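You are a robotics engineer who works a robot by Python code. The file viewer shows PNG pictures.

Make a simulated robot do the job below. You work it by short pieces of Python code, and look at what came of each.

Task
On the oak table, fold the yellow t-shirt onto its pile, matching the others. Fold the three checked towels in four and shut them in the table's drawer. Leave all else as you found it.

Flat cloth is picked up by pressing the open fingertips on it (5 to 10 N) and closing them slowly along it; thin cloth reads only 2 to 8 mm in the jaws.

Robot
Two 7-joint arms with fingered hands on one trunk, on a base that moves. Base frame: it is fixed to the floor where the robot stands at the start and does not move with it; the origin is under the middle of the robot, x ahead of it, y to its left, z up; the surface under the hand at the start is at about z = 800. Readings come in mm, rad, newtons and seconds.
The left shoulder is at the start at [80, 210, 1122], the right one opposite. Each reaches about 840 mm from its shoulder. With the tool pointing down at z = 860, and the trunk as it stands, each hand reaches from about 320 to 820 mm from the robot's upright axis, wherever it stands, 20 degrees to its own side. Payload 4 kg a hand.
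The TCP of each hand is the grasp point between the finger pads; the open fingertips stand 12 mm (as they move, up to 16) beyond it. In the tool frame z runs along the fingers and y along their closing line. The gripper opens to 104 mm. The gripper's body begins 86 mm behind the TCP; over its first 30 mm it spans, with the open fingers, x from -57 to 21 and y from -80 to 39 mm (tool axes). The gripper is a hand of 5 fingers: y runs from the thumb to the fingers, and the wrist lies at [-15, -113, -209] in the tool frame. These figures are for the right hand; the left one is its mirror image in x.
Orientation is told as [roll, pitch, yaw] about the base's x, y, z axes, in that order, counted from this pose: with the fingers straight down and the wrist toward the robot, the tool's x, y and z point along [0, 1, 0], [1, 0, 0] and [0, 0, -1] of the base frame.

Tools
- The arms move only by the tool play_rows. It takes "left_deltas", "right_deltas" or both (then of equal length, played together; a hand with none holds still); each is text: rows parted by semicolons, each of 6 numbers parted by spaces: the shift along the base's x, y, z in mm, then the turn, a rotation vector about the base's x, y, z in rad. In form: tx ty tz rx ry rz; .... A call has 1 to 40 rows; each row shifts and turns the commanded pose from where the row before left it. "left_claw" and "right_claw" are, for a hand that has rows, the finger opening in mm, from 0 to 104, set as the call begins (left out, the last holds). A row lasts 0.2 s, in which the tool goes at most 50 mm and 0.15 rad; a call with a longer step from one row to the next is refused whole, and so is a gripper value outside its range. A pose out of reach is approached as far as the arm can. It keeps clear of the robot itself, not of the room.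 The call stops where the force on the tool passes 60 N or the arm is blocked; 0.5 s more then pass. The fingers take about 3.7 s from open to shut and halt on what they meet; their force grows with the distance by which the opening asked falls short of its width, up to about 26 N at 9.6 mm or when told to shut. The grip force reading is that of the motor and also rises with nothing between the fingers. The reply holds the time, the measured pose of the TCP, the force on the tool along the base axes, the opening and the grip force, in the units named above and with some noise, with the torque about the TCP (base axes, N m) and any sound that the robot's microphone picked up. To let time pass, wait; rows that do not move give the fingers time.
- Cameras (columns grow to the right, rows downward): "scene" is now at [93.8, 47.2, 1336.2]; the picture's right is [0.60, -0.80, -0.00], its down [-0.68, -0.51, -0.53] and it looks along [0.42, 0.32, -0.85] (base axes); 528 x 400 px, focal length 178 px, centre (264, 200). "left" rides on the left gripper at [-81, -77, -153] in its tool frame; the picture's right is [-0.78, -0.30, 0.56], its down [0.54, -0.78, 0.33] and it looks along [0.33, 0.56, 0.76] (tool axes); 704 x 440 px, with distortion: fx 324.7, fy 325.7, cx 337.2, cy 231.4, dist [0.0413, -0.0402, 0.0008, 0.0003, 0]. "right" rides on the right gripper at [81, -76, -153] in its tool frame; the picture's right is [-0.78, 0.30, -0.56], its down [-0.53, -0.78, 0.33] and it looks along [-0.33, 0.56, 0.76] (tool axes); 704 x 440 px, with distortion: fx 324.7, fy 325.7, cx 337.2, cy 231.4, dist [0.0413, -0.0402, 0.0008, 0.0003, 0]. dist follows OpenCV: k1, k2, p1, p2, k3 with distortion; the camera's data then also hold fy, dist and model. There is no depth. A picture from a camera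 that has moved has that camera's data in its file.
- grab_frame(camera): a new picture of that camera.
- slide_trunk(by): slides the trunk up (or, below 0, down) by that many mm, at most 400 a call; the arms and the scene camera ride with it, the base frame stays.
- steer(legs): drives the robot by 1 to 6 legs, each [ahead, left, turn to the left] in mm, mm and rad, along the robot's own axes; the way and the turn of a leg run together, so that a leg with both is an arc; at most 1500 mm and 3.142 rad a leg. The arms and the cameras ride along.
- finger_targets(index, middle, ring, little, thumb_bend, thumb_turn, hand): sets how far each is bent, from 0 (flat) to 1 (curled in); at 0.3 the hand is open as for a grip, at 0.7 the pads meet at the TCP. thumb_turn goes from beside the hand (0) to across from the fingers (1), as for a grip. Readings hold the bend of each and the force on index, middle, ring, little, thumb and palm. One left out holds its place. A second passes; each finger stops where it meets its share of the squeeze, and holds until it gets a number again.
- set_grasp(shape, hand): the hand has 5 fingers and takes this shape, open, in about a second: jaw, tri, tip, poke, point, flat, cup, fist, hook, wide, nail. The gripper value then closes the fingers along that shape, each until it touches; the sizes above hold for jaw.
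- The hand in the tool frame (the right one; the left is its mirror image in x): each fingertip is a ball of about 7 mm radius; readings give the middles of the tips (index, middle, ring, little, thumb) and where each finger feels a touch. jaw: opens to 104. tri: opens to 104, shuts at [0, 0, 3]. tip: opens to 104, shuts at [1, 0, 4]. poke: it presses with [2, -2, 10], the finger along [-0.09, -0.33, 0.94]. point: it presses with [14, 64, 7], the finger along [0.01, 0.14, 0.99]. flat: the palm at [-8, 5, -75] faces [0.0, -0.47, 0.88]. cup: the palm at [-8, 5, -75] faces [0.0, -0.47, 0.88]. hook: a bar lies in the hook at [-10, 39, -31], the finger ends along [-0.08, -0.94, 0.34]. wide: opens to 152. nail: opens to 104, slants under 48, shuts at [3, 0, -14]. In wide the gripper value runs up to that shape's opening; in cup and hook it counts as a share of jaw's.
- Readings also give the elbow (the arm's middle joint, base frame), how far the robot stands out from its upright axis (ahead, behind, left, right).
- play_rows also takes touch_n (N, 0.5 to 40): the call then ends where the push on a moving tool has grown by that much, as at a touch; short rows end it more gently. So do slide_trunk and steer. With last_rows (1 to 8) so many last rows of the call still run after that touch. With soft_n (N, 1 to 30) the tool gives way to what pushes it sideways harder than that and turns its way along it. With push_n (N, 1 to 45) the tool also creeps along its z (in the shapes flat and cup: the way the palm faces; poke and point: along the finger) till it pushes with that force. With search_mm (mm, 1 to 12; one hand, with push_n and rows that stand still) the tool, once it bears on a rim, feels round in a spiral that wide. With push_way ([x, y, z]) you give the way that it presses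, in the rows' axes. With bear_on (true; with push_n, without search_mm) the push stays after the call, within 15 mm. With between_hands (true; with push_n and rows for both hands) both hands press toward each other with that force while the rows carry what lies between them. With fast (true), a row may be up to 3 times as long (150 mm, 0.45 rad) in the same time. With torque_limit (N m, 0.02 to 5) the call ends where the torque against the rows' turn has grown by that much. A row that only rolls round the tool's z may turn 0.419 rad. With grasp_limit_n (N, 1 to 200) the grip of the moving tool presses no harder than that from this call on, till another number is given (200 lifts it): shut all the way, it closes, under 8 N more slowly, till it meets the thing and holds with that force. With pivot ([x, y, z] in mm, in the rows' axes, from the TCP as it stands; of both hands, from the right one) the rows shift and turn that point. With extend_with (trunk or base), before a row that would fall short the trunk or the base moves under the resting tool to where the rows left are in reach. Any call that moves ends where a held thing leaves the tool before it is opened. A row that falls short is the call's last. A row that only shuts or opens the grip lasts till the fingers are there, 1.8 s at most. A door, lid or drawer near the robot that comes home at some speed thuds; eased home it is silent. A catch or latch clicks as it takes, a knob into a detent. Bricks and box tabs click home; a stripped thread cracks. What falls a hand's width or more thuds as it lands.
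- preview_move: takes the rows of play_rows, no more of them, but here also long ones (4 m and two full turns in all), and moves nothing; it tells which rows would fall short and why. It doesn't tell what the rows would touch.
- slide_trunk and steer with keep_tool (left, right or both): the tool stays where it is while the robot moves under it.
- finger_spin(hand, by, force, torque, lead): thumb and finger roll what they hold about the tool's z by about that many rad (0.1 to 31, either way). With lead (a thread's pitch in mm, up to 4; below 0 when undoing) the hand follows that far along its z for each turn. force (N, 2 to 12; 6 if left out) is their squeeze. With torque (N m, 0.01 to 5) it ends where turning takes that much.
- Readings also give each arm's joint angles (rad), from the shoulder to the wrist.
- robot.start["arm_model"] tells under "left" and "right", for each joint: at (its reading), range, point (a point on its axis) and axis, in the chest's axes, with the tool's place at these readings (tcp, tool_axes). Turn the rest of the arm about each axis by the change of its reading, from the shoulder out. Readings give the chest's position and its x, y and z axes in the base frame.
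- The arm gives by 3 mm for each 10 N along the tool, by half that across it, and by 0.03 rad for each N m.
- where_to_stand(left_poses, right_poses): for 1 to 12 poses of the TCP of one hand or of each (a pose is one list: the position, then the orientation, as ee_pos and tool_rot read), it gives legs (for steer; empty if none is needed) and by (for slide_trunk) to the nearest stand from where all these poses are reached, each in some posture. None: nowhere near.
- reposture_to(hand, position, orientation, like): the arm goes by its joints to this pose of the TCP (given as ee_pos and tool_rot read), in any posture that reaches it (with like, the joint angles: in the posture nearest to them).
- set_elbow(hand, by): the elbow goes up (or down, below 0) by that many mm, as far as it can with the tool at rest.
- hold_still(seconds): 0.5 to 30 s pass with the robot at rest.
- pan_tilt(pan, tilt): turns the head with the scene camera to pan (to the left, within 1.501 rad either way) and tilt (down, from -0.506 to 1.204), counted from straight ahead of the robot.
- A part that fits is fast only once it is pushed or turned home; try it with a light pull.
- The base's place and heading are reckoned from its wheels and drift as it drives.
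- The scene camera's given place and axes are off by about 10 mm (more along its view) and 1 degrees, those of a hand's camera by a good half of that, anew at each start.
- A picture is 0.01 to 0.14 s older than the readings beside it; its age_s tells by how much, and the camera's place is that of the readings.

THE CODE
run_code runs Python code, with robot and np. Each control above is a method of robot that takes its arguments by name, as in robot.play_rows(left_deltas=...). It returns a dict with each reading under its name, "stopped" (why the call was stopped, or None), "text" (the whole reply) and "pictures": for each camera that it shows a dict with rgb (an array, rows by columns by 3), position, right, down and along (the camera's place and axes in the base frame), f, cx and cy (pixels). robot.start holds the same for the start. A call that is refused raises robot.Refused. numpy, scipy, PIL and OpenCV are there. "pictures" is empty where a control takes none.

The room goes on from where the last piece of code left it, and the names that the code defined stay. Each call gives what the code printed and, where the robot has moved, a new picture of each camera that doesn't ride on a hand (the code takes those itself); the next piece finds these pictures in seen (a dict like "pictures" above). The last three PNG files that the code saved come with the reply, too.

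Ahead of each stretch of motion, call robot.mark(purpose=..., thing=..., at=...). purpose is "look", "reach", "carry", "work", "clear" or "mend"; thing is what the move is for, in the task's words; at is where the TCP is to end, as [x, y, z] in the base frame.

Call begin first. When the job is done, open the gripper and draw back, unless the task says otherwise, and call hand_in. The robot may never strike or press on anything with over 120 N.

Request:
begin()

```text
The code runs in /workdir/runs/start0.
clock: 0.0
left_ee_pos: [329.1, 377.2, 866.3]
left_tool_rot: [-0.002, 0.002, -0.004]
left_ft_force: [0.0, 0.0, 0.0]
left_torque: [0.0, 0.0, 0.0]
left_grip_width: 103.7
left_grasp_force: 0.1
left_shape: jaw
left_bend: [0.3, 0.3, 0.3, 0.3, 0.3, 0.97]
left_finger forces: [0.0, 0.0, 0.0, 0.0, 0.1, 0.1]
left_fingertips: [[-6.3, 58.0, 2.7], [10.5, 59.0, 3.6], [28.2, 60.5, -0.1], [43.0, 57.2, -18.2], [0.1, -59.6, 2.6]]
left_joint angles: [1.634, 0.351, -0.78, 2.22, 0.74, -1.861, -0.386]
left_elbow: [60.0, 299.0, 836.0]
right_ee_pos: [427.0, -13.1, 813.9]
right_tool_rot: [-0.002, 0.002, 0.004]
right_ft_force: [0.0, 0.0, 0.0]
right_torque: [0.0, 0.0, 0.0]
right_grip_width: 103.6
right_grasp_force: 0.0
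right_shape: jaw
right_bend: [0.3, 0.3, 0.3, 0.3, 0.3, 0.97]
right_finger forces: [0.0, 0.0, 0.0, 0.0, 0.0, 0.0]
right_fingertips: [[5.8, 59.2, 3.3], [-11.4, 59.5, 4.2], [-27.7, 59.2, 0.2], [-42.8, 57.0, -18.8], [0.3, -59.3, 2.4]]
right_joint angles: [-0.449, 0.295, -0.246, 1.923, -0.33, -1.688, 0.572]
right_elbow: [144.0, -185.0, 830.0]
trunk travel left (down, up): [-497.0, 343.0]
robot x, y, heading: [2.3, -2.5, 0.001]
stands out: [500.0, 270.0, 440.0, 300.0]
chest position: [1.8, 1.1, 1122.2]
chest axes: [[1.0, 0.0, -0.0016], [0.0, 1.0, -0.0009], [0.0016, 0.0009, 1.0]]
head pan, tilt: [0.639, 1.012]
at 0 s; pictures: scene
```

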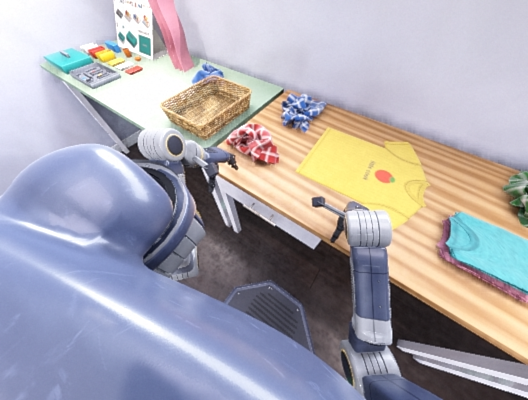

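```python
from PIL import Image
import json
print(robot.start.keys())
print(robot.start['arm_model'])
for c in ['scene','left','right']:
    r=robot.grab_frame(camera=c)
    p=r['pictures'][c]
    print({k:v for k,v in p.items() if k!='rgb'})
    im=Image.fromarray(p['rgb'])
    if c=='scene': im=im.resize((528*3,400*3),Image.LANCZOS)
    im.save(f'{c}0.png')
```

```text
dict_keys(['stopped', 'text', 'clock', 'left_ee_pos', 'left_tool_rot', 'left_ft_force', 'left_torque', 'left_grip_width', 'left_grasp_force', 'left_shape', 'left_bend', 'left_finger forces', 'left_fingertips', 'left_joint angles', 'left_elbow', 'right_ee_pos', 'right_tool_rot', 'right_ft_force', 'right_torque', 'right_grip_width', 'right_grasp_force', 'right_shape', 'right_bend', 'right_finger forces', 'right_fingertips', 'right_joint angles', 'right_elbow', 'trunk travel left (down, up)', 'robot x, y, heading', 'stands out', 'chest position', 'chest axes', 'head pan, tilt', 'pictures', 'arm_model'])
{'left': {'at': [1.6331, 0.35064, -0.77964, 2.22058, 0.74054, -1.86087, -0.38519], 'range': [[-1.8675, 1.8675], [-1.15192, 2.16421], [-2.56563, 2.56563], [0.03491, 2.56563], [-2.86234, 2.86234], [-2.00713, 2.00713], [-3.00197, 3.00197]], 'point': [[78.1, 208.9, 70.4], [78.2, 208.9, 0.4], [76.4, 239.9, -84.1], [59.0, 297.8, -286.2], [103.0, 318.1, -200.9], [212.6, 391.0, -45.0], [254.8, 390.9, -100.9]], 'axis': [[-0.0016, -0.0009, 1.0], [0.9981, 0.0622, 0.0017], [0.0199, -0.3437, 0.9389], [0.7512, -0.6145, -0.2408], [-0.5373, -0.3575, -0.7639], [0.2959, -0.928, 0.2262], [-0.6031, 0.0021, 0.7977]], 'slides': [False, False, False, False, False, False, False], 'tcp': [326.3, 375.7, -254.1], 'tool_axes': [[0.004, 1.0, 0.0004], [1.0, -0.004, 0.0016], [0.0016, 0.0004, -1.0]]}, 'right': {'at': [-0.44855, 0.29479, -0.24679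, 1.923, -0.32969, -1.68773, 0.57299], 'range': [[-1.8675, 1.8675], [-1.15192, 2.16421], [-2.56563, 2.56563], [0.03491, 2.56563], [-2.86234, 2.86234], [-2.00713, 2.00713], [-3.00197, 3.00197]], 'point': [[78.1, -211.1, 70.0], [78.2, -211.1, 0.0], [101.9, -199.6, -86.0], [142.6, -185.4, -292.5], [189.7, -140.2, -219.3], [310.8, -30.0, -97.7], [353.0, -29.9, -153.6]], 'axis': [[0.0016, 0.0009, -1.0], [0.4337, -0.9011, -0.0001], [0.2634, 0.1269, -0.9563], [0.6311, -0.7724, 0.0713], [0.594, 0.5403, 0.596], [0.4355, -0.8389, 0.3264], [0.6024, 0.0022, -0.7982]], 'slides': [False, False, False, False, False, False, False], 'tcp': [424.4, -14.6, -306.9], 'tool_axes': [[-0.0033, 1.0, 0.0002], [1.0, 0.0033, 0.0008], [0.0008, 0.0002, -1.0]]}}
{'position': array([  93.8,   47.2, 1336.2]), 'right': array([ 5.968e-01, -8.024e-01, -2.000e-04]), 'down': array([-0.681 , -0.5065, -0.5288]), 'along': array([ 0.4242,  0.3158, -0.8487]), 'f': 178.1, 'cx': 264.0, 'cy': 200.0, 'age_s': 0.022}
{'position': array([ 251.8,  297.2, 1019.4]), 'right': array([-0.3003, -0.7755, -0.5553]), 'down': array([-0.775 ,  0.5377, -0.332 ]), 'along': array([ 0.5561,  0.3307, -0.7626]), 'f': 324.7, 'cx': 337.2, 'cy': 231.4, 'fy': 325.7, 'dist': array([ 0.0413, -0.0402,  0.0008,  0.0003,  0.    ]), 'model': 'radial', 'age_s': 0.021}
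{'position': array([350.4,  68.1, 966.7]), 'right': array([ 0.2999, -0.7743,  0.5572]), 'down': array([-0.7758, -0.5378, -0.3299]), 'along': array([ 0.5551, -0.3333, -0.7621]), 'f': 324.7, 'cx': 337.2, 'cy': 231.4, 'fy': 325.7, 'dist': array([ 0.0413, -0.0402,  0.0008,  0.0003,  0.    ]), 'model': 'radial', 'age_s': 0.039}
at 0 s; pictures: scene0.png, left0.png, right0.png
```

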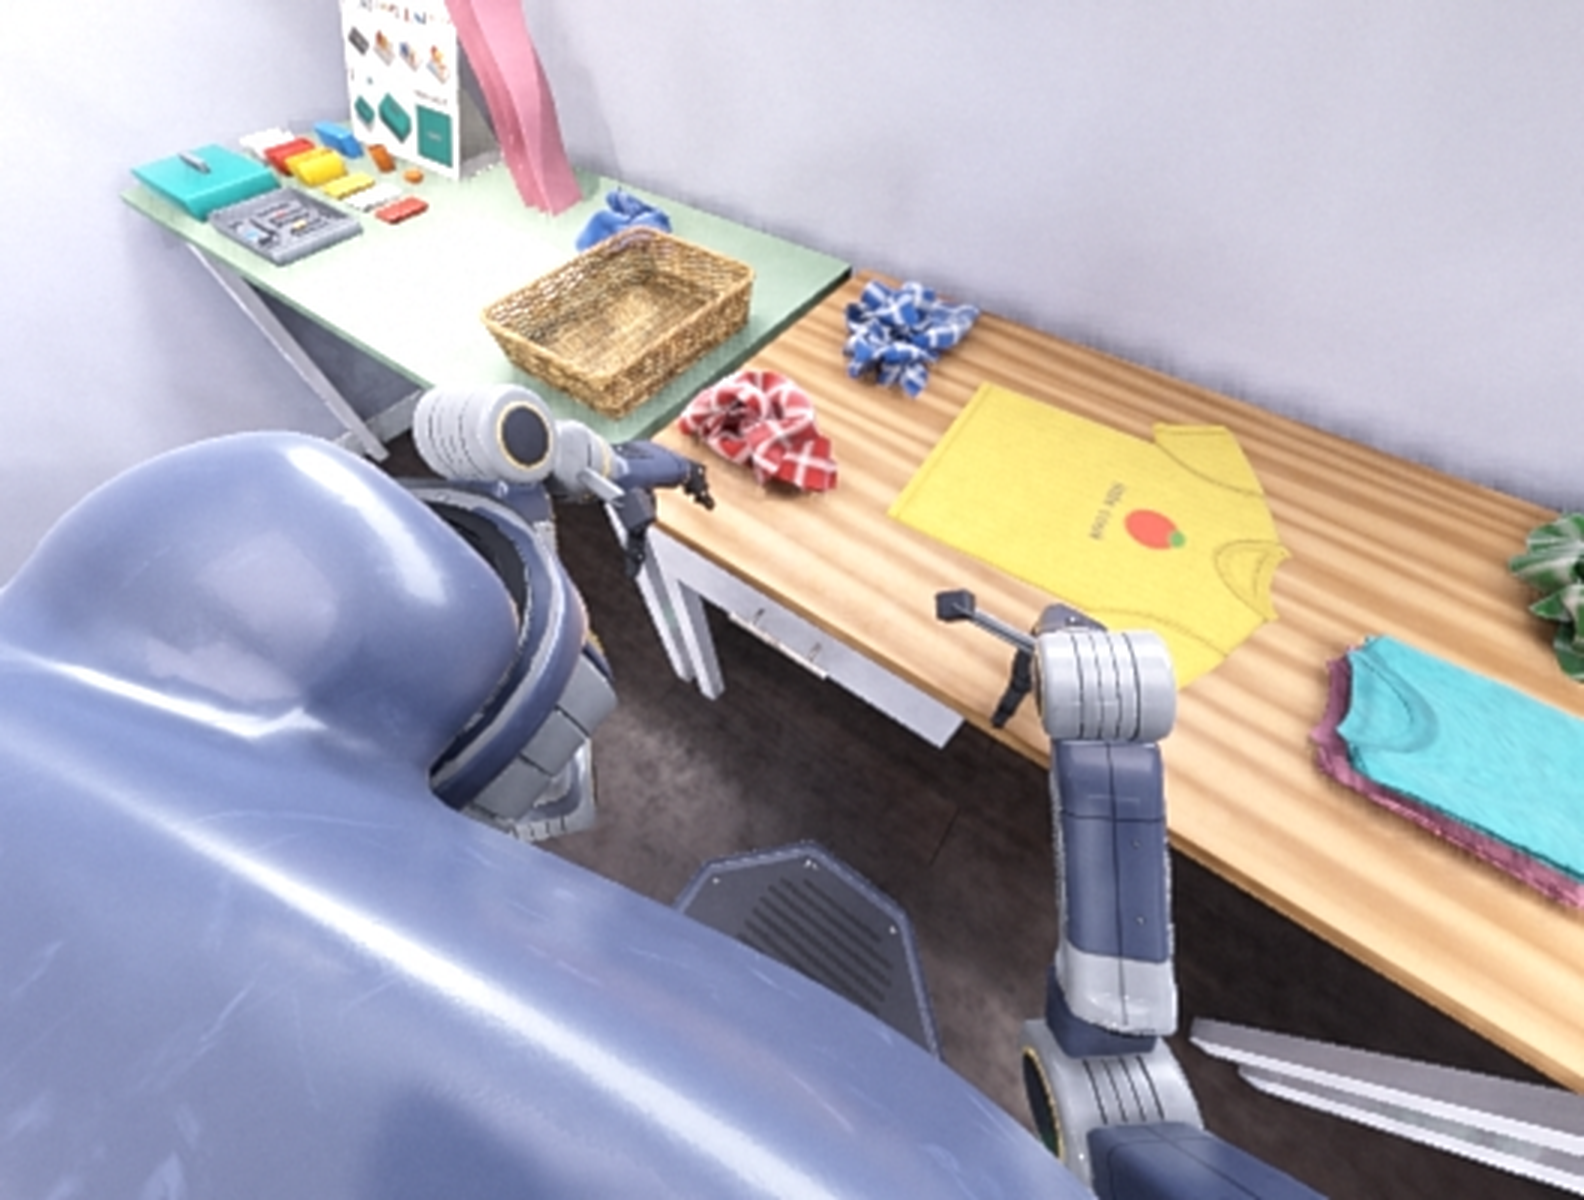

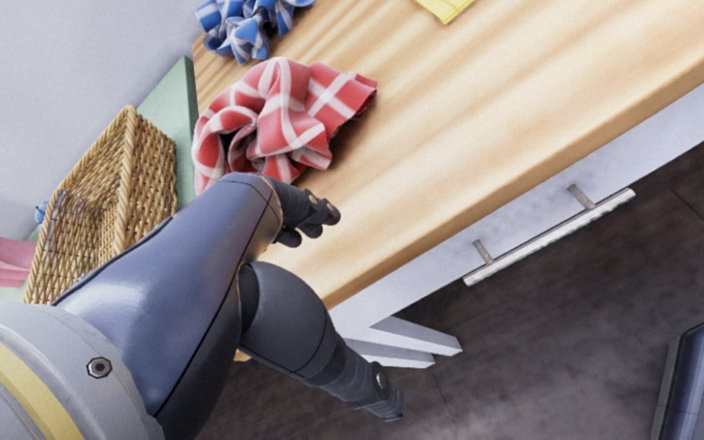

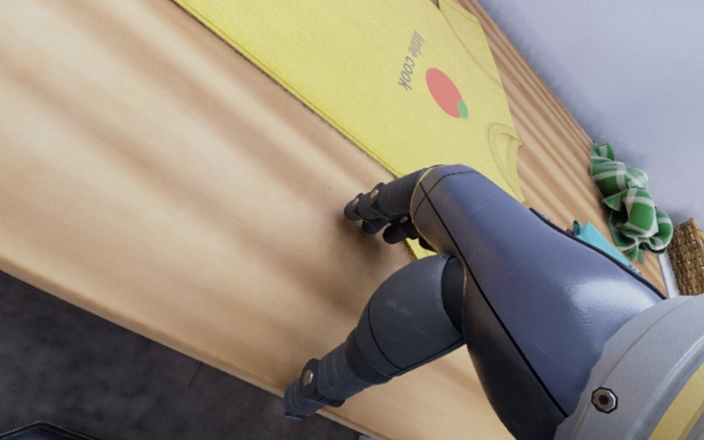

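```python
import cv2
def save(p,name,s=3):
    im=Image.fromarray(p['rgb'])
    if s!=1: im=im.resize((im.width*s,im.height*s),Image.LANCZOS)
    im.save(name)
P={}
P['s0']=robot.grab_frame(camera='scene')['pictures']['scene']
P['l0']=robot.grab_frame(camera='left')['pictures']['left']
P['r0']=robot.grab_frame(camera='right')['pictures']['right']
robot.mark(purpose='look',thing='pile of t-shirts',at=[427,-13,814])
r=robot.pan_tilt(pan=-0.45,tilt=0.85)
print(r['text'])
P['s1']=robot.grab_frame(camera='scene')['pictures']['scene']
save(P['s1'],'a.png')
```

```text
clock: 1.7
left_ee_pos: [329.2, 377.4, 866.5]
left_tool_rot: [-0.002, 0.003, -0.004]
left_ft_force: [0.1, -0.1, -0.3]
left_torque: [-0.01, -0.02, -0.01]
left_grip_width: 103.7
left_grasp_force: 0.1
left_shape: jaw
left_bend: [0.3, 0.3, 0.3, 0.3, 0.3, 0.97]
left_finger forces: [0.0, 0.1, 0.0, 0.0, 0.0, 0.1]
left_fingertips: [[-6.3, 58.0, 2.7], [10.5, 59.0, 3.6], [28.2, 60.5, -0.1], [43.0, 57.2, -18.2], [0.1, -59.6, 2.6]]
left_joint angles: [1.632, 0.354, -0.778, 2.218, 0.742, -1.862, -0.382]
left_elbow: [60.0, 300.0, 836.0]
right_ee_pos: [426.9, -13.1, 813.8]
right_tool_rot: [-0.002, 0.004, 0.004]
right_ft_force: [-0.8, 1.3, -0.8]
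right_torque: [-0.22, -0.03, -0.03]
right_grip_width: 103.6
right_grasp_force: 0.2
right_shape: jaw
right_bend: [0.3, 0.3, 0.3, 0.3, 0.3, 0.97]
right_finger forces: [0.0, 0.0, 0.0, 0.0, 0.1, 0.0]
right_fingertips: [[5.8, 59.2, 3.3], [-11.4, 59.5, 4.2], [-27.7, 59.2, 0.2], [-42.8, 57.0, -18.8], [0.3, -59.3, 2.4]]
right_joint angles: [-0.449, 0.295, -0.246, 1.922, -0.33, -1.689, 0.572]
right_elbow: [144.0, -185.0, 830.0]
trunk travel left (down, up): [-497.0, 343.0]
robot x, y, heading: [2.3, -2.5, 0.001]
stands out: [500.0, 270.0, 440.0, 300.0]
chest position: [1.7, 1.0, 1122.2]
chest axes: [[1.0, 0.0, -0.0015], [0.0, 1.0, -0.0009], [0.0015, 0.0009, 1.0]]
head pan, tilt: [-0.449, 0.848]
at 2 s; pictures: scene, a.png
```

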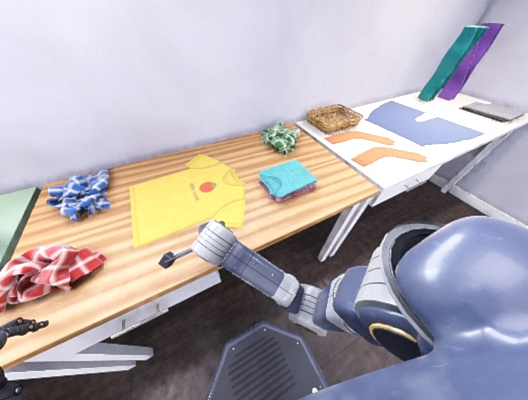

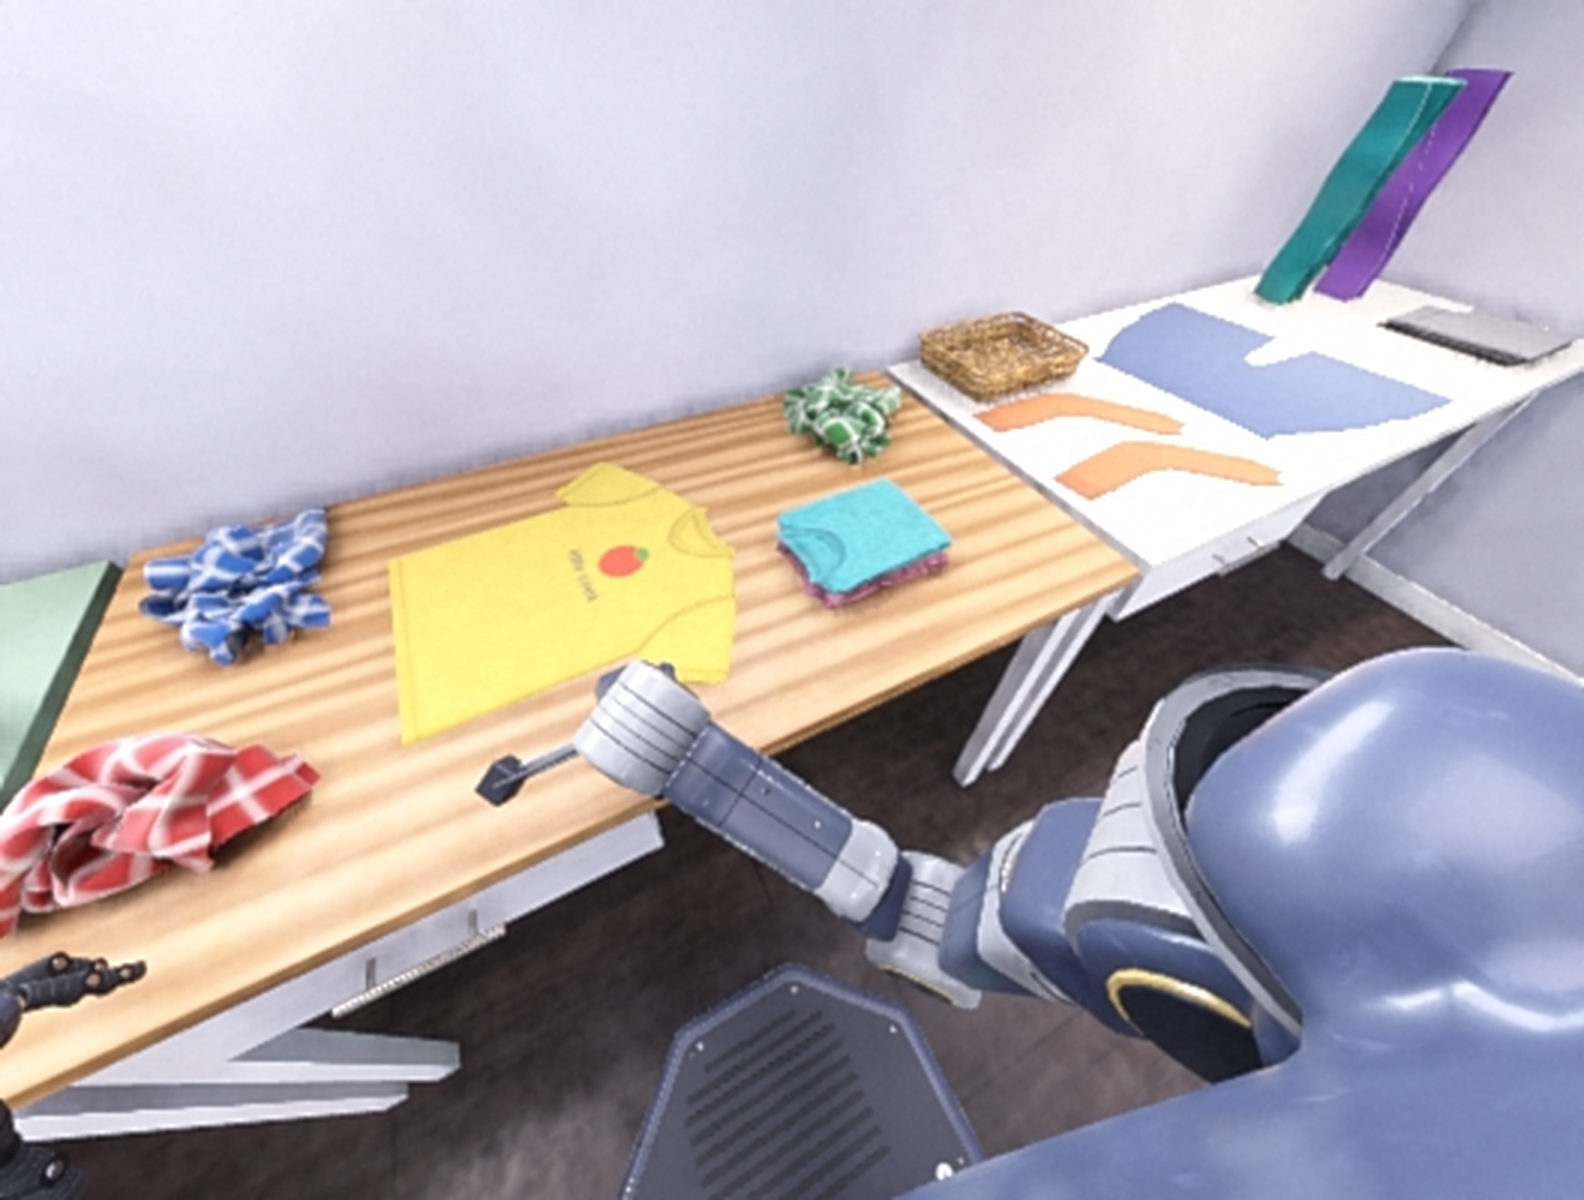

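```python
def ray(p,u,v):
    fx=p['f']; fy=p.get('fy',fx)
    if 'dist' in p:
        K=np.array([[fx,0,p['cx']],[0,fy,p['cy']],[0,0,1]])
        x,y=cv2.undistortPoints(np.array([[[u,v]]],float),K,np.array(p['dist'],float))[0,0]
    else:
        x=(u-p['cx'])/fx; y=(v-p['cy'])/fy
    d=np.array(p['along'])+x*np.array(p['right'])+y*np.array(p['down'])
    return np.array(p['position'],float),d/np.linalg.norm(d)
def hit(p,u,v,z=800):
    o,d=ray(p,u,v); return o+d*(z-o[2])/d[2]
def proj(p,X):
    X=np.asarray(X,float)-p['position']
    zc=X@p['along']; x=(X@p['right'])/zc; y=(X@p['down'])/zc
    if 'dist' in p:
        k1,k2,p1,p2,k3=p['dist']; r2=x*x+y*y
        bad=r2>2.2
        rad=1+k1*r2+k2*r2*r2+k3*r2**3
        x,y=x*rad+2*p1*x*y+p2*(r2+2*x*x), y*rad+p1*(r2+2*y*y)+2*p2*x*y
        x=np.where(bad,-99,x)
    u=p['f']*x+p['cx']; v=p.get('fy',p['f'])*y+p['cy']
    u=np.where(zc>0,u,-999)
    return np.stack([u,v],-1)
def tri(obs):
    A=np.zeros((3,3));b=np.zeros(3)
    rs=[ray(*o) for o in obs]
    for o,d in rs:
        M=np.eye(3)-np.outer(d,d);A+=M;b+=M@o
    X=np.linalg.solve(A,b)
    return X,[round(float(np.linalg.norm(np.cross(X-o,d))),1) for o,d in rs]
def top(p,x0,x1,y0,y1,z=800,s=1.0,grid=50,name=None):
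    # picture: up = +x, right = -y
    xs=x1-np.arange(int((x1-x0)*s))/s; ys=y1-np.arange(int((y1-y0)*s))/s
    X=np.stack(np.broadcast_arrays(xs[:,None],ys[None,:],z),-1)
    uv=proj(p,X).astype(np.float32)
    im=cv2.remap(np.ascontiguousarray(p['rgb']),uv[...,0],uv[...,1],cv2.INTER_CUBIC)
    if grid:
        ov=im.copy()
        for x in range(int(np.ceil(x0/grid))*grid,int(x1)+1,grid):
            r=int(round((x1-x)*s)); cv2.line(ov,(0,r),(im.shape[1],r),(0,0,0),1)
        for y in range(int(np.ceil(y0/grid))*grid,int(y1)+1,grid):
            c=int(round((y1-y)*s)); cv2.line(ov,(c,0),(c,im.shape[0]),(0,0,0),1)
        im=cv2.addWeighted(im,0.75,ov,0.25,0)
        for x in range(int(np.ceil(x0/grid))*grid,int(x1)+1,grid):
            r=int(round((y1*0+x1-x)*s)); cv2.putText(im,str(x),(2,r-2),0,0.42,(0,0,160),1,cv2.LINE_AA)
        for y in range(int(np.ceil(y0/grid))*grid,int(y1)+1,grid):
            c=int(round((y1-y)*s)); cv2.putText(im,str(y),(c+2,12),0,0.42,(0,0,160),1,cv2.LINE_AA)
    if name: Image.fromarray(im).save(name)
    return im
top(P['s0'],250,1100,-900,700,name='a.png');top(P['s1'],250,1100,-900,700,name='b.png')
top(P['r0'],250,1100,-900,700,name='c.png')
print(tri([(P['s0'],891/3,512/3),(P['l0'],445,24),(P['s1'],405/3,743/3)]))
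print(tri([(P['s0'],1150/3,529/3),(P['r0'],444,93),(P['s1'],620/3,561/3)]))
```

```text
(array([534.65101697, 221.6804788 , 808.16363009]), [6.2, 7.1, 4.2])
(array([708.43125268, -57.42866863, 810.33027985]), [2.1, 6.4, 4.7])
at 2 s; pictures: a.png, b.png, c.png
```

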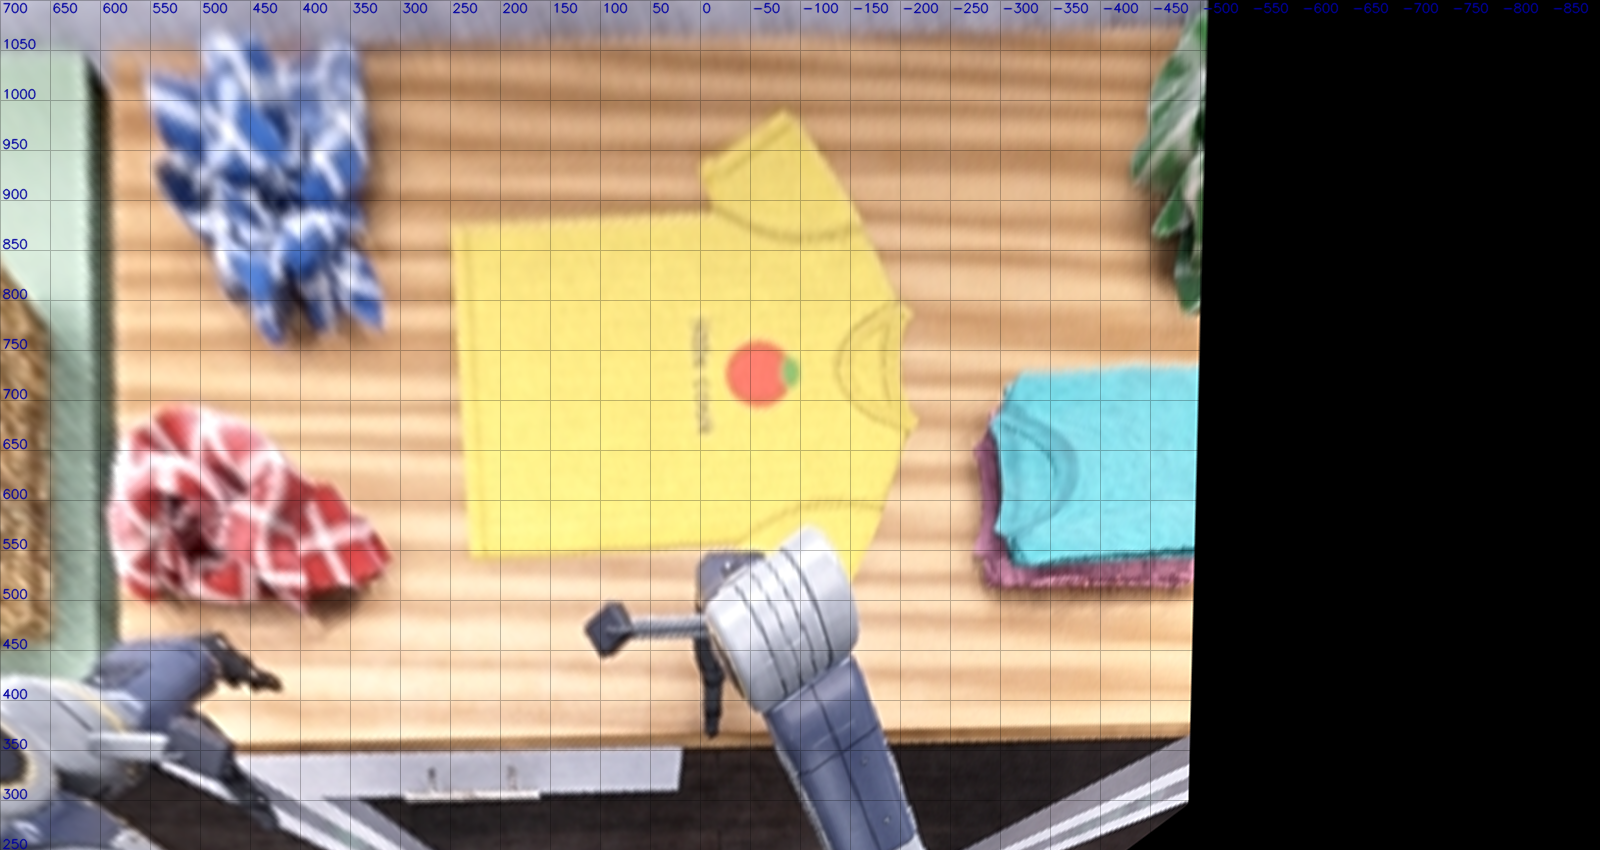

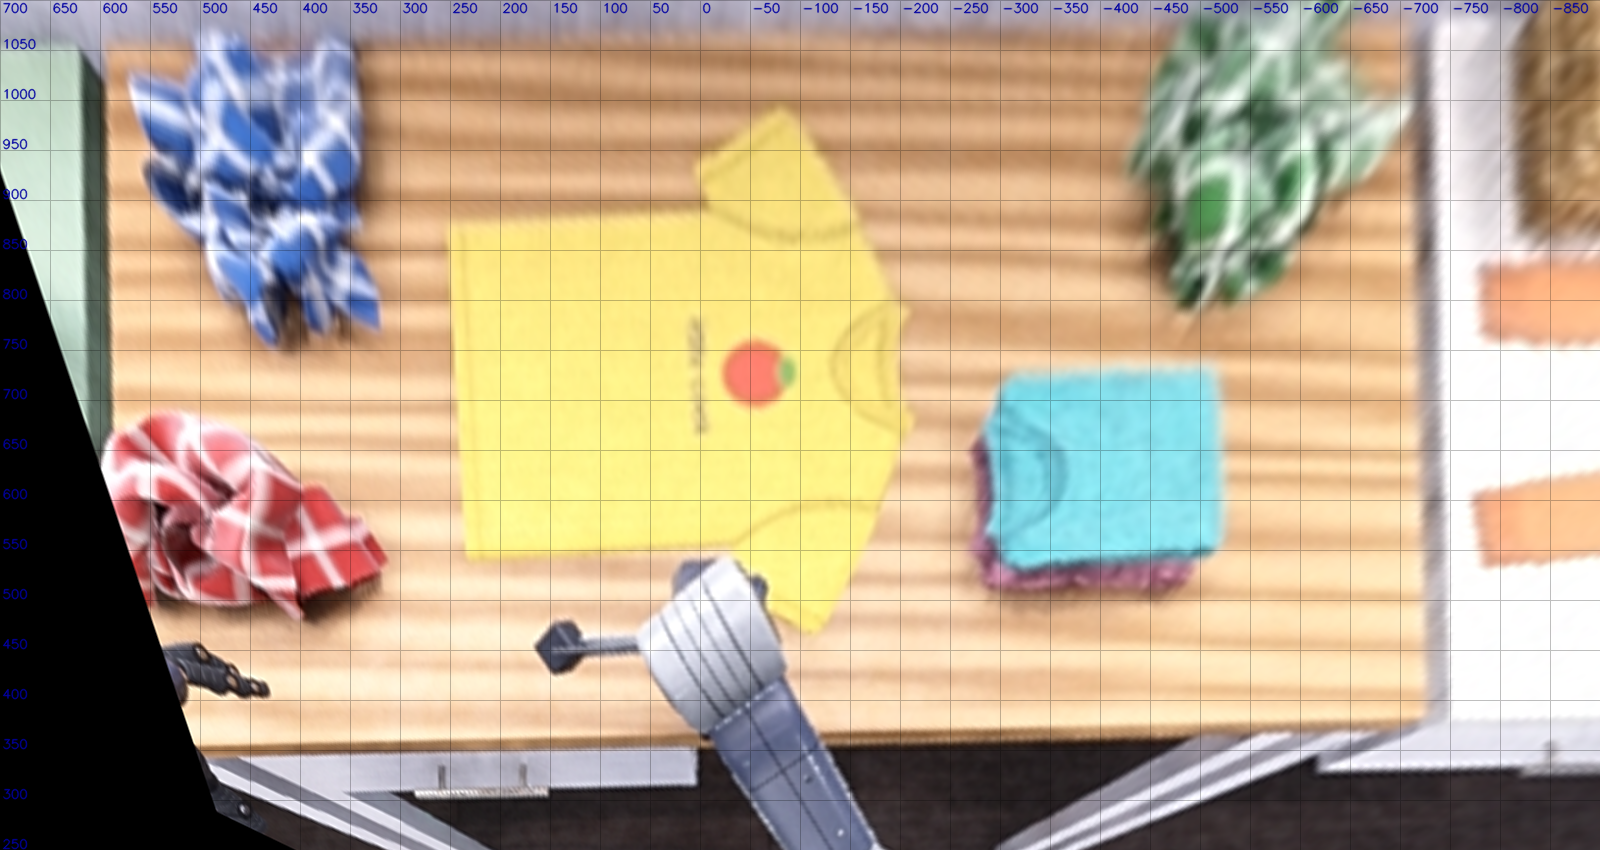

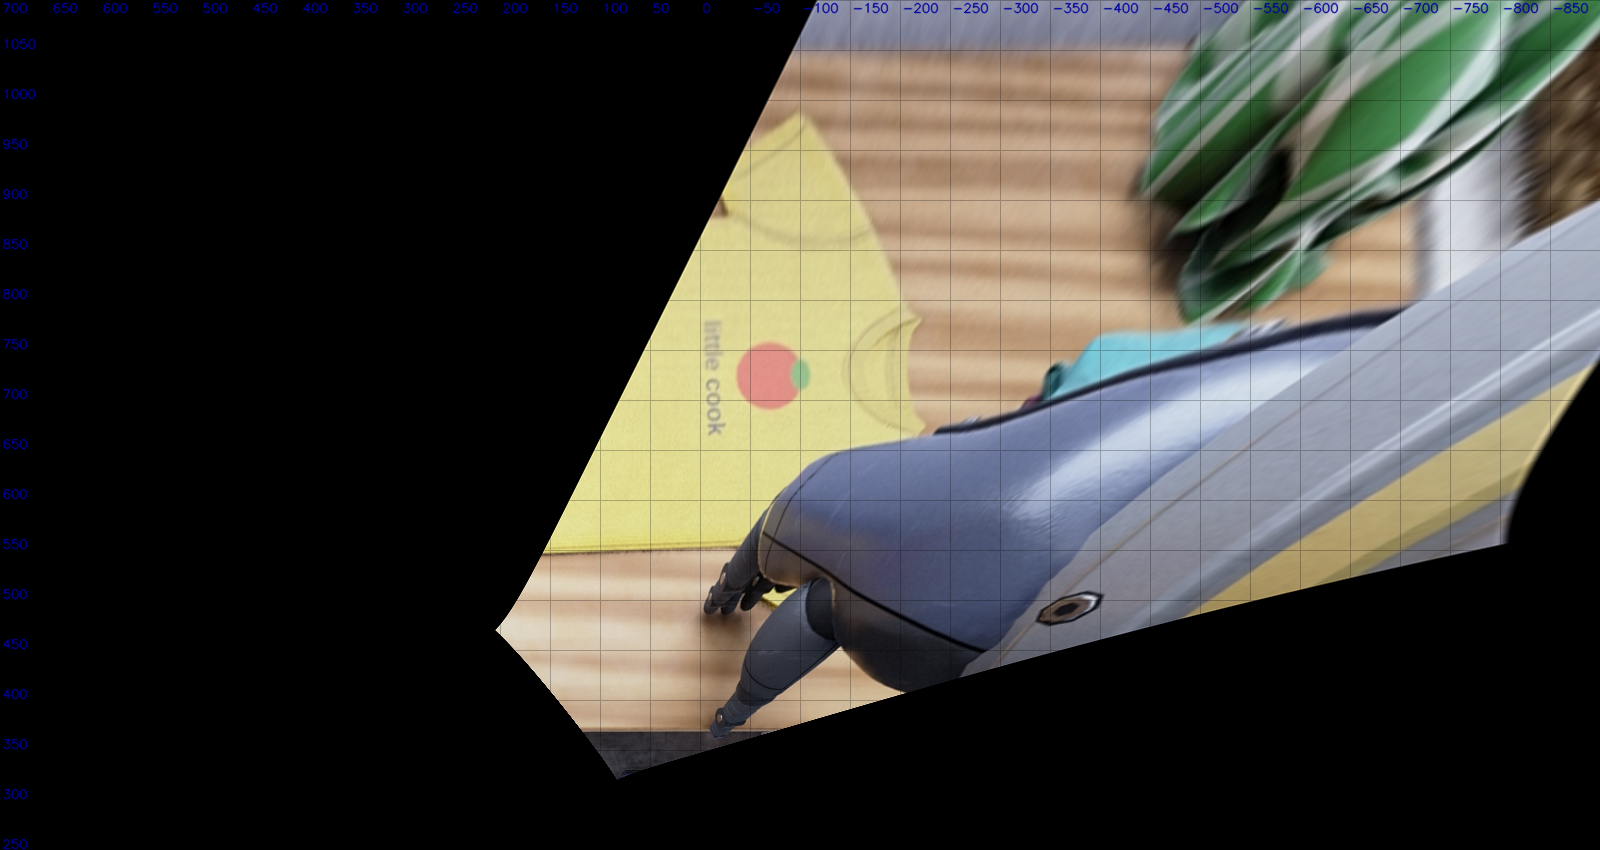

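```python
import time,datetime
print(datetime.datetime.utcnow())
def avg(cam,n=6):
    ps=[robot.grab_frame(camera=cam)['pictures'][cam] for i in range(n)]
    p=dict(ps[-1]); p['rgb']=np.mean([q['rgb'] for q in ps],0).round().astype(np.uint8); return p
def crop(p,u0,v0,u1,v1,s,name,grid=0):
    im=np.array(Image.fromarray(p['rgb'][v0:v1,u0:u1]).resize(((u1-u0)*s,(v1-v0)*s),Image.BICUBIC))
    if grid:
        for u in range(-(-u0//grid)*grid,u1,grid):
            c=int((u-u0+.5)*s); cv2.line(im,(c,0),(c,8),(255,0,0),1); cv2.putText(im,str(u),(c+2,20),0,0.45,(255,0,0),1,cv2.LINE_AA)
        for v in range(-(-v0//grid)*grid,v1,grid):
            c=int((v-v0+.5)*s); cv2.line(im,(0,c),(8,c),(255,0,0),1); cv2.putText(im,str(v),(10,c+4),0,0.45,(255,0,0),1,cv2.LINE_AA)
    Image.fromarray(im).save(name)
P['s1']=avg('scene',10)
crop(P['s1'],180,115,330,225,9,'a.png',10)
crop(P['s0'],410,190,528,320,8,'b.png',10)
P['r0']=avg('right'); P['l0']=avg('left')
crop(P['r0'],260,0,704,440,3,'c.png',20)
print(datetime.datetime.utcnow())
```

```text
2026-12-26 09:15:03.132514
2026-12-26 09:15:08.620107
at 2 s; pictures: a.png, b.png, c.png
```

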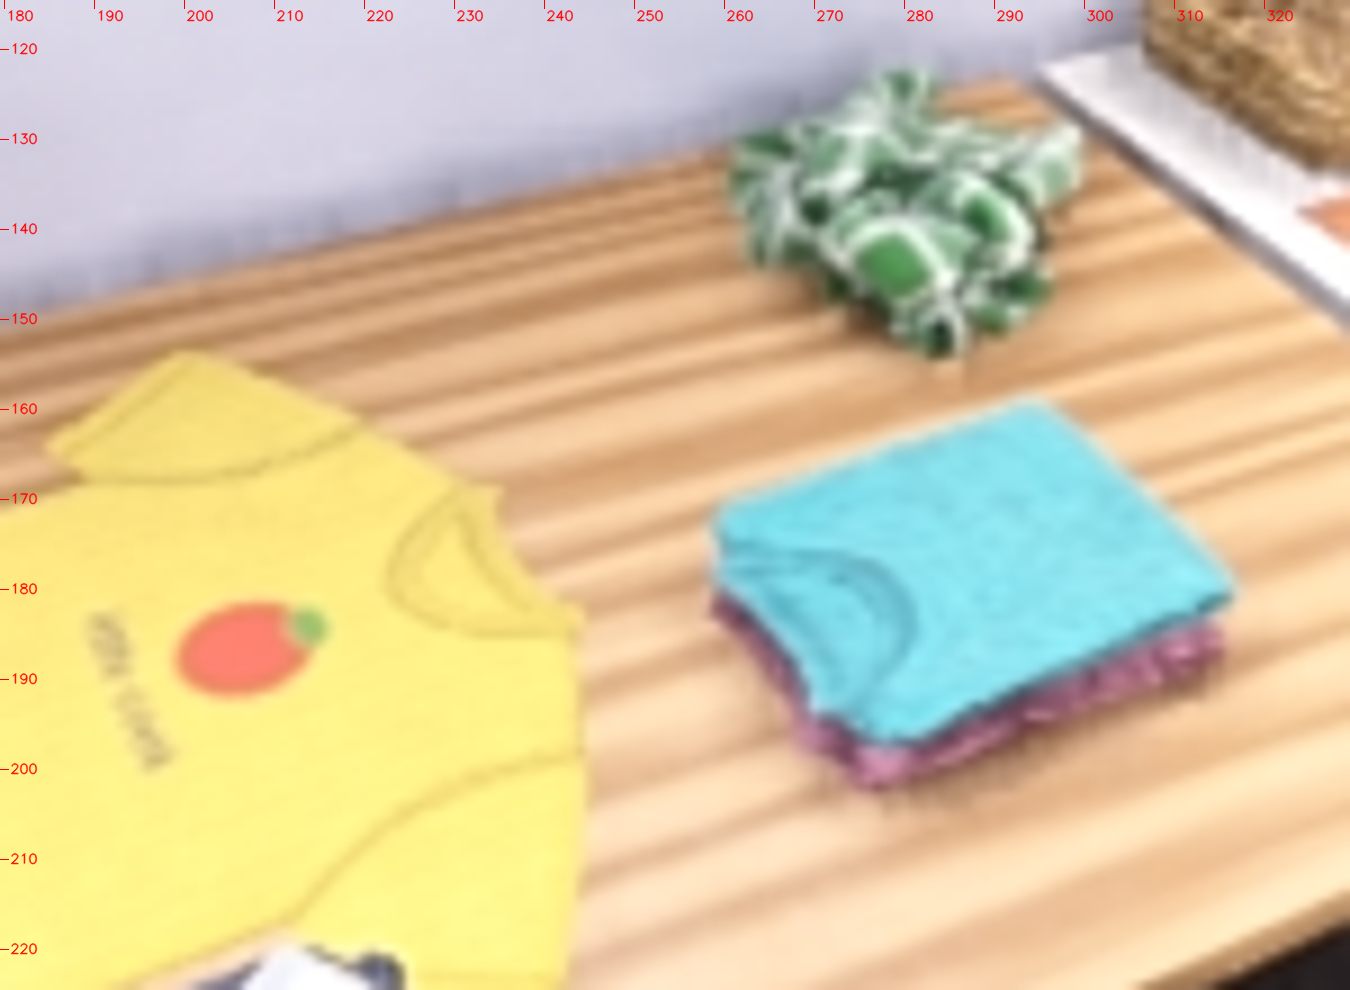

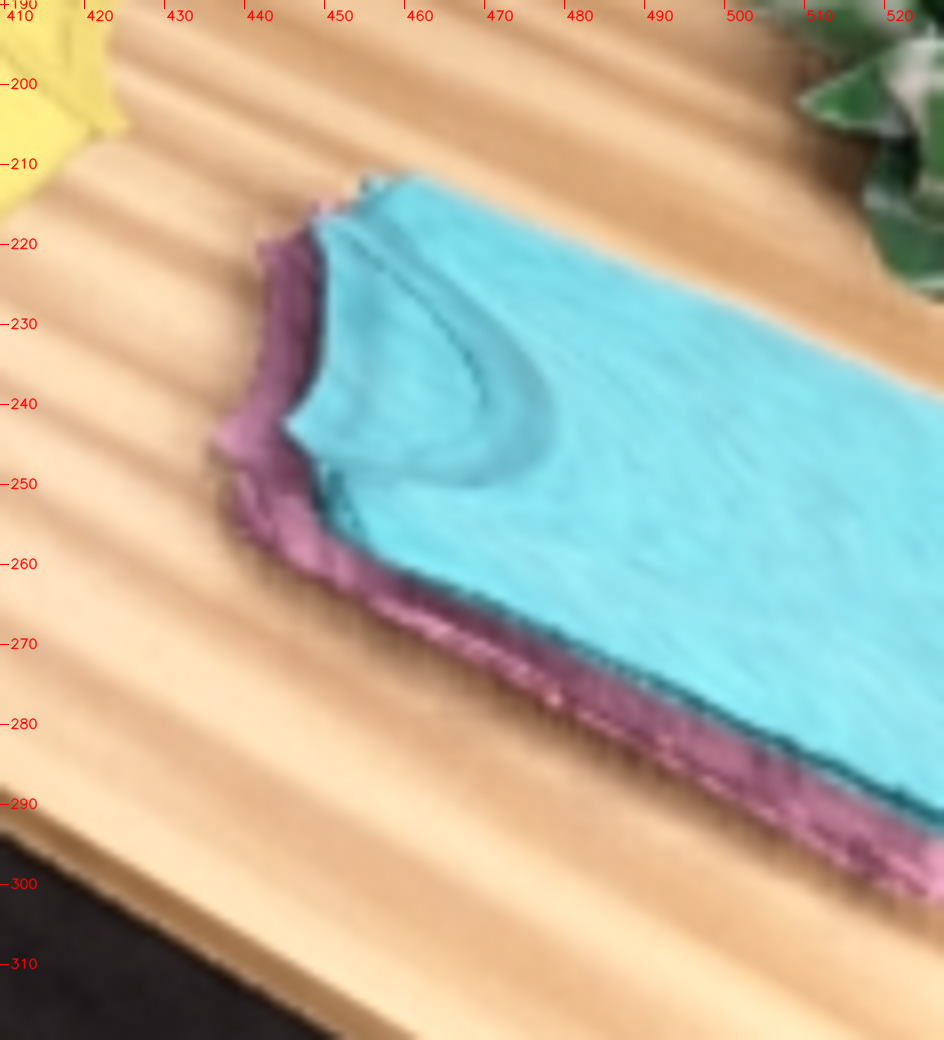

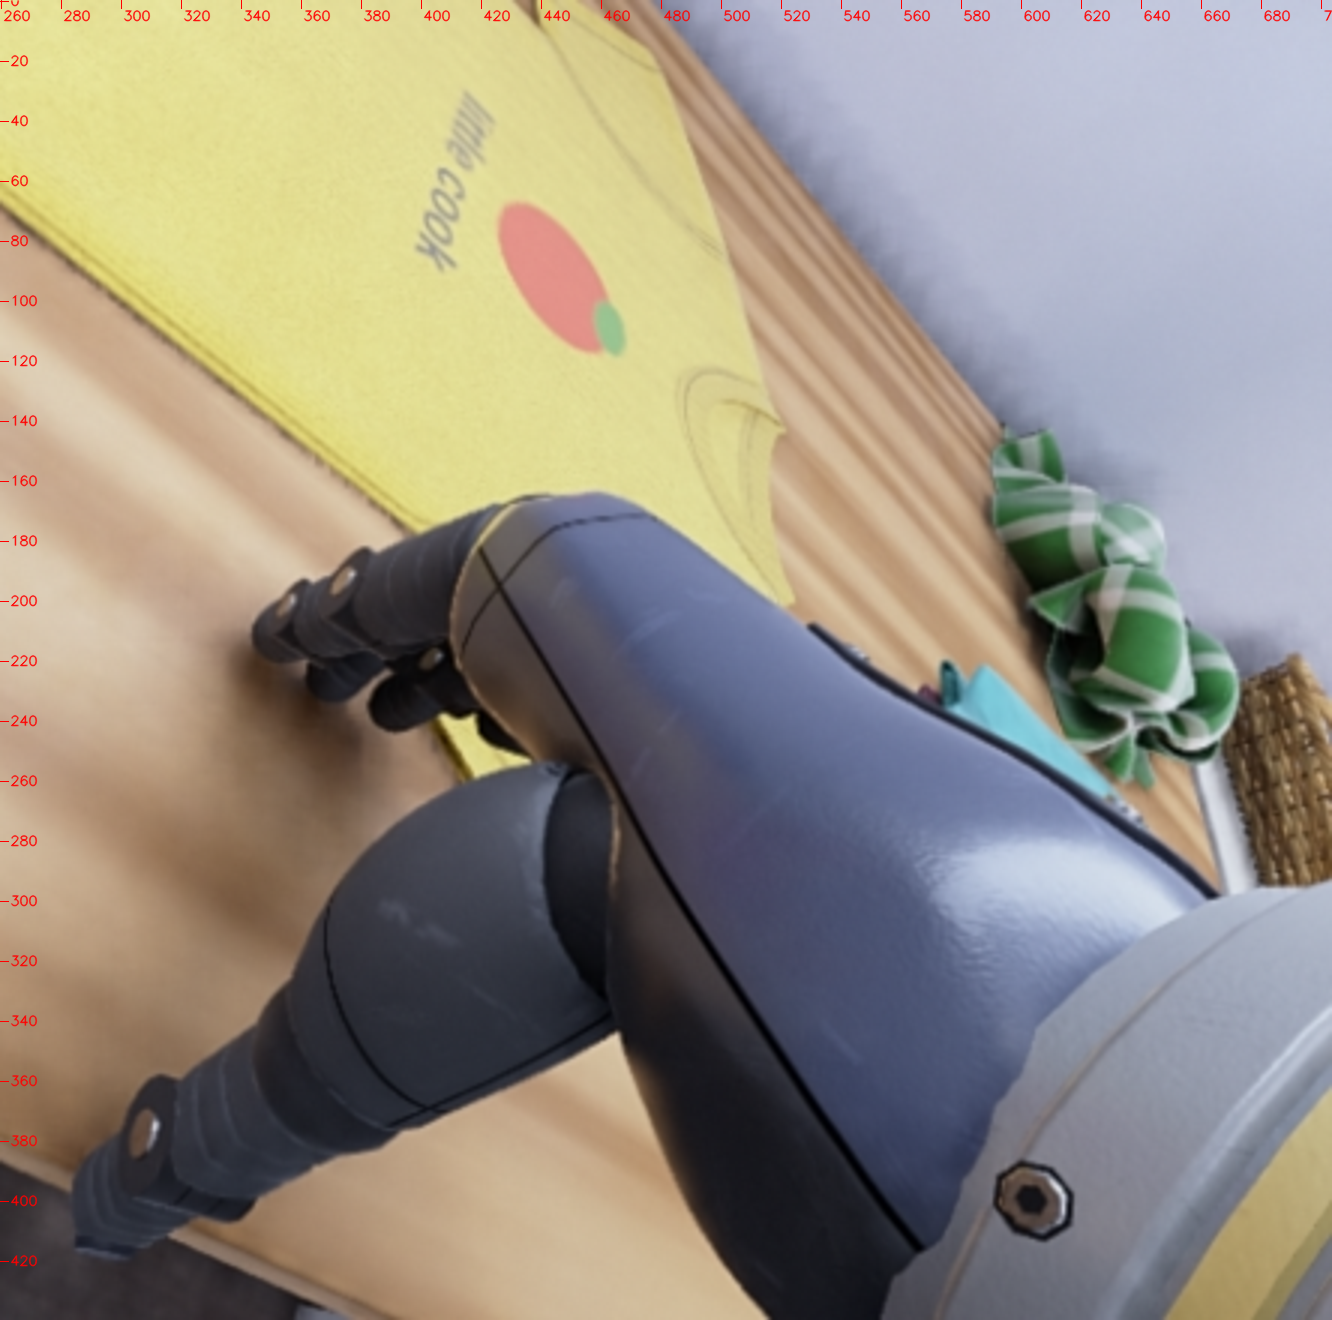

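```python
from scipy.spatial.transform import Rotation as Rot, Slerp
R0=np.array([[0,1,0],[1,0,0],[0,0,-1]],float).T
def RM(rpy): return Rot.from_euler('xyz',rpy).as_matrix()@R0
def rpy_of(R): return Rot.from_matrix(R@R0.T).as_euler('xyz')
def state():
    return robot.grab_frame(camera='scene')
S=state(); print(S.keys())
S=r
def tips(S,h):
    return np.array(S[h+'_ee_pos'])+np.array(S[h+'_fingertips'])@RM(S[h+'_tool_rot']).T
def draw(p,pts,s=2,rad=7):
    im=np.array(Image.fromarray(p['rgb']).resize((p['rgb'].shape[1]*s,p['rgb'].shape[0]*s),Image.BICUBIC))
    for X in pts:
        u,v=proj(p,X); d=(X-p['position'])@p['along']
        if d>0 and abs(u)<2000 and abs(v)<2000: cv2.circle(im,(int((u+.5)*s),int((v+.5)*s)),max(2,int(rad*p['f']/d*s)),(255,0,0),1,cv2.LINE_AA)
    return im
Image.fromarray(draw(P['r0'],tips(S,'right'))).save('a.png')
Image.fromarray(draw(P['l0'],tips(S,'left'))).save('b.png')
Image.fromarray(draw(P['s0'],np.vstack([tips(S,'left'),tips(S,'right'),[P['l0']['position']],[P['r0']['position']]]),s=5)[800:1400,900:1900]).save('c.png')
```

```text
dict_keys(['stopped', 'text', 'taken', 'pictures'])
at 2 s; pictures: a.png, b.png, c.png
```

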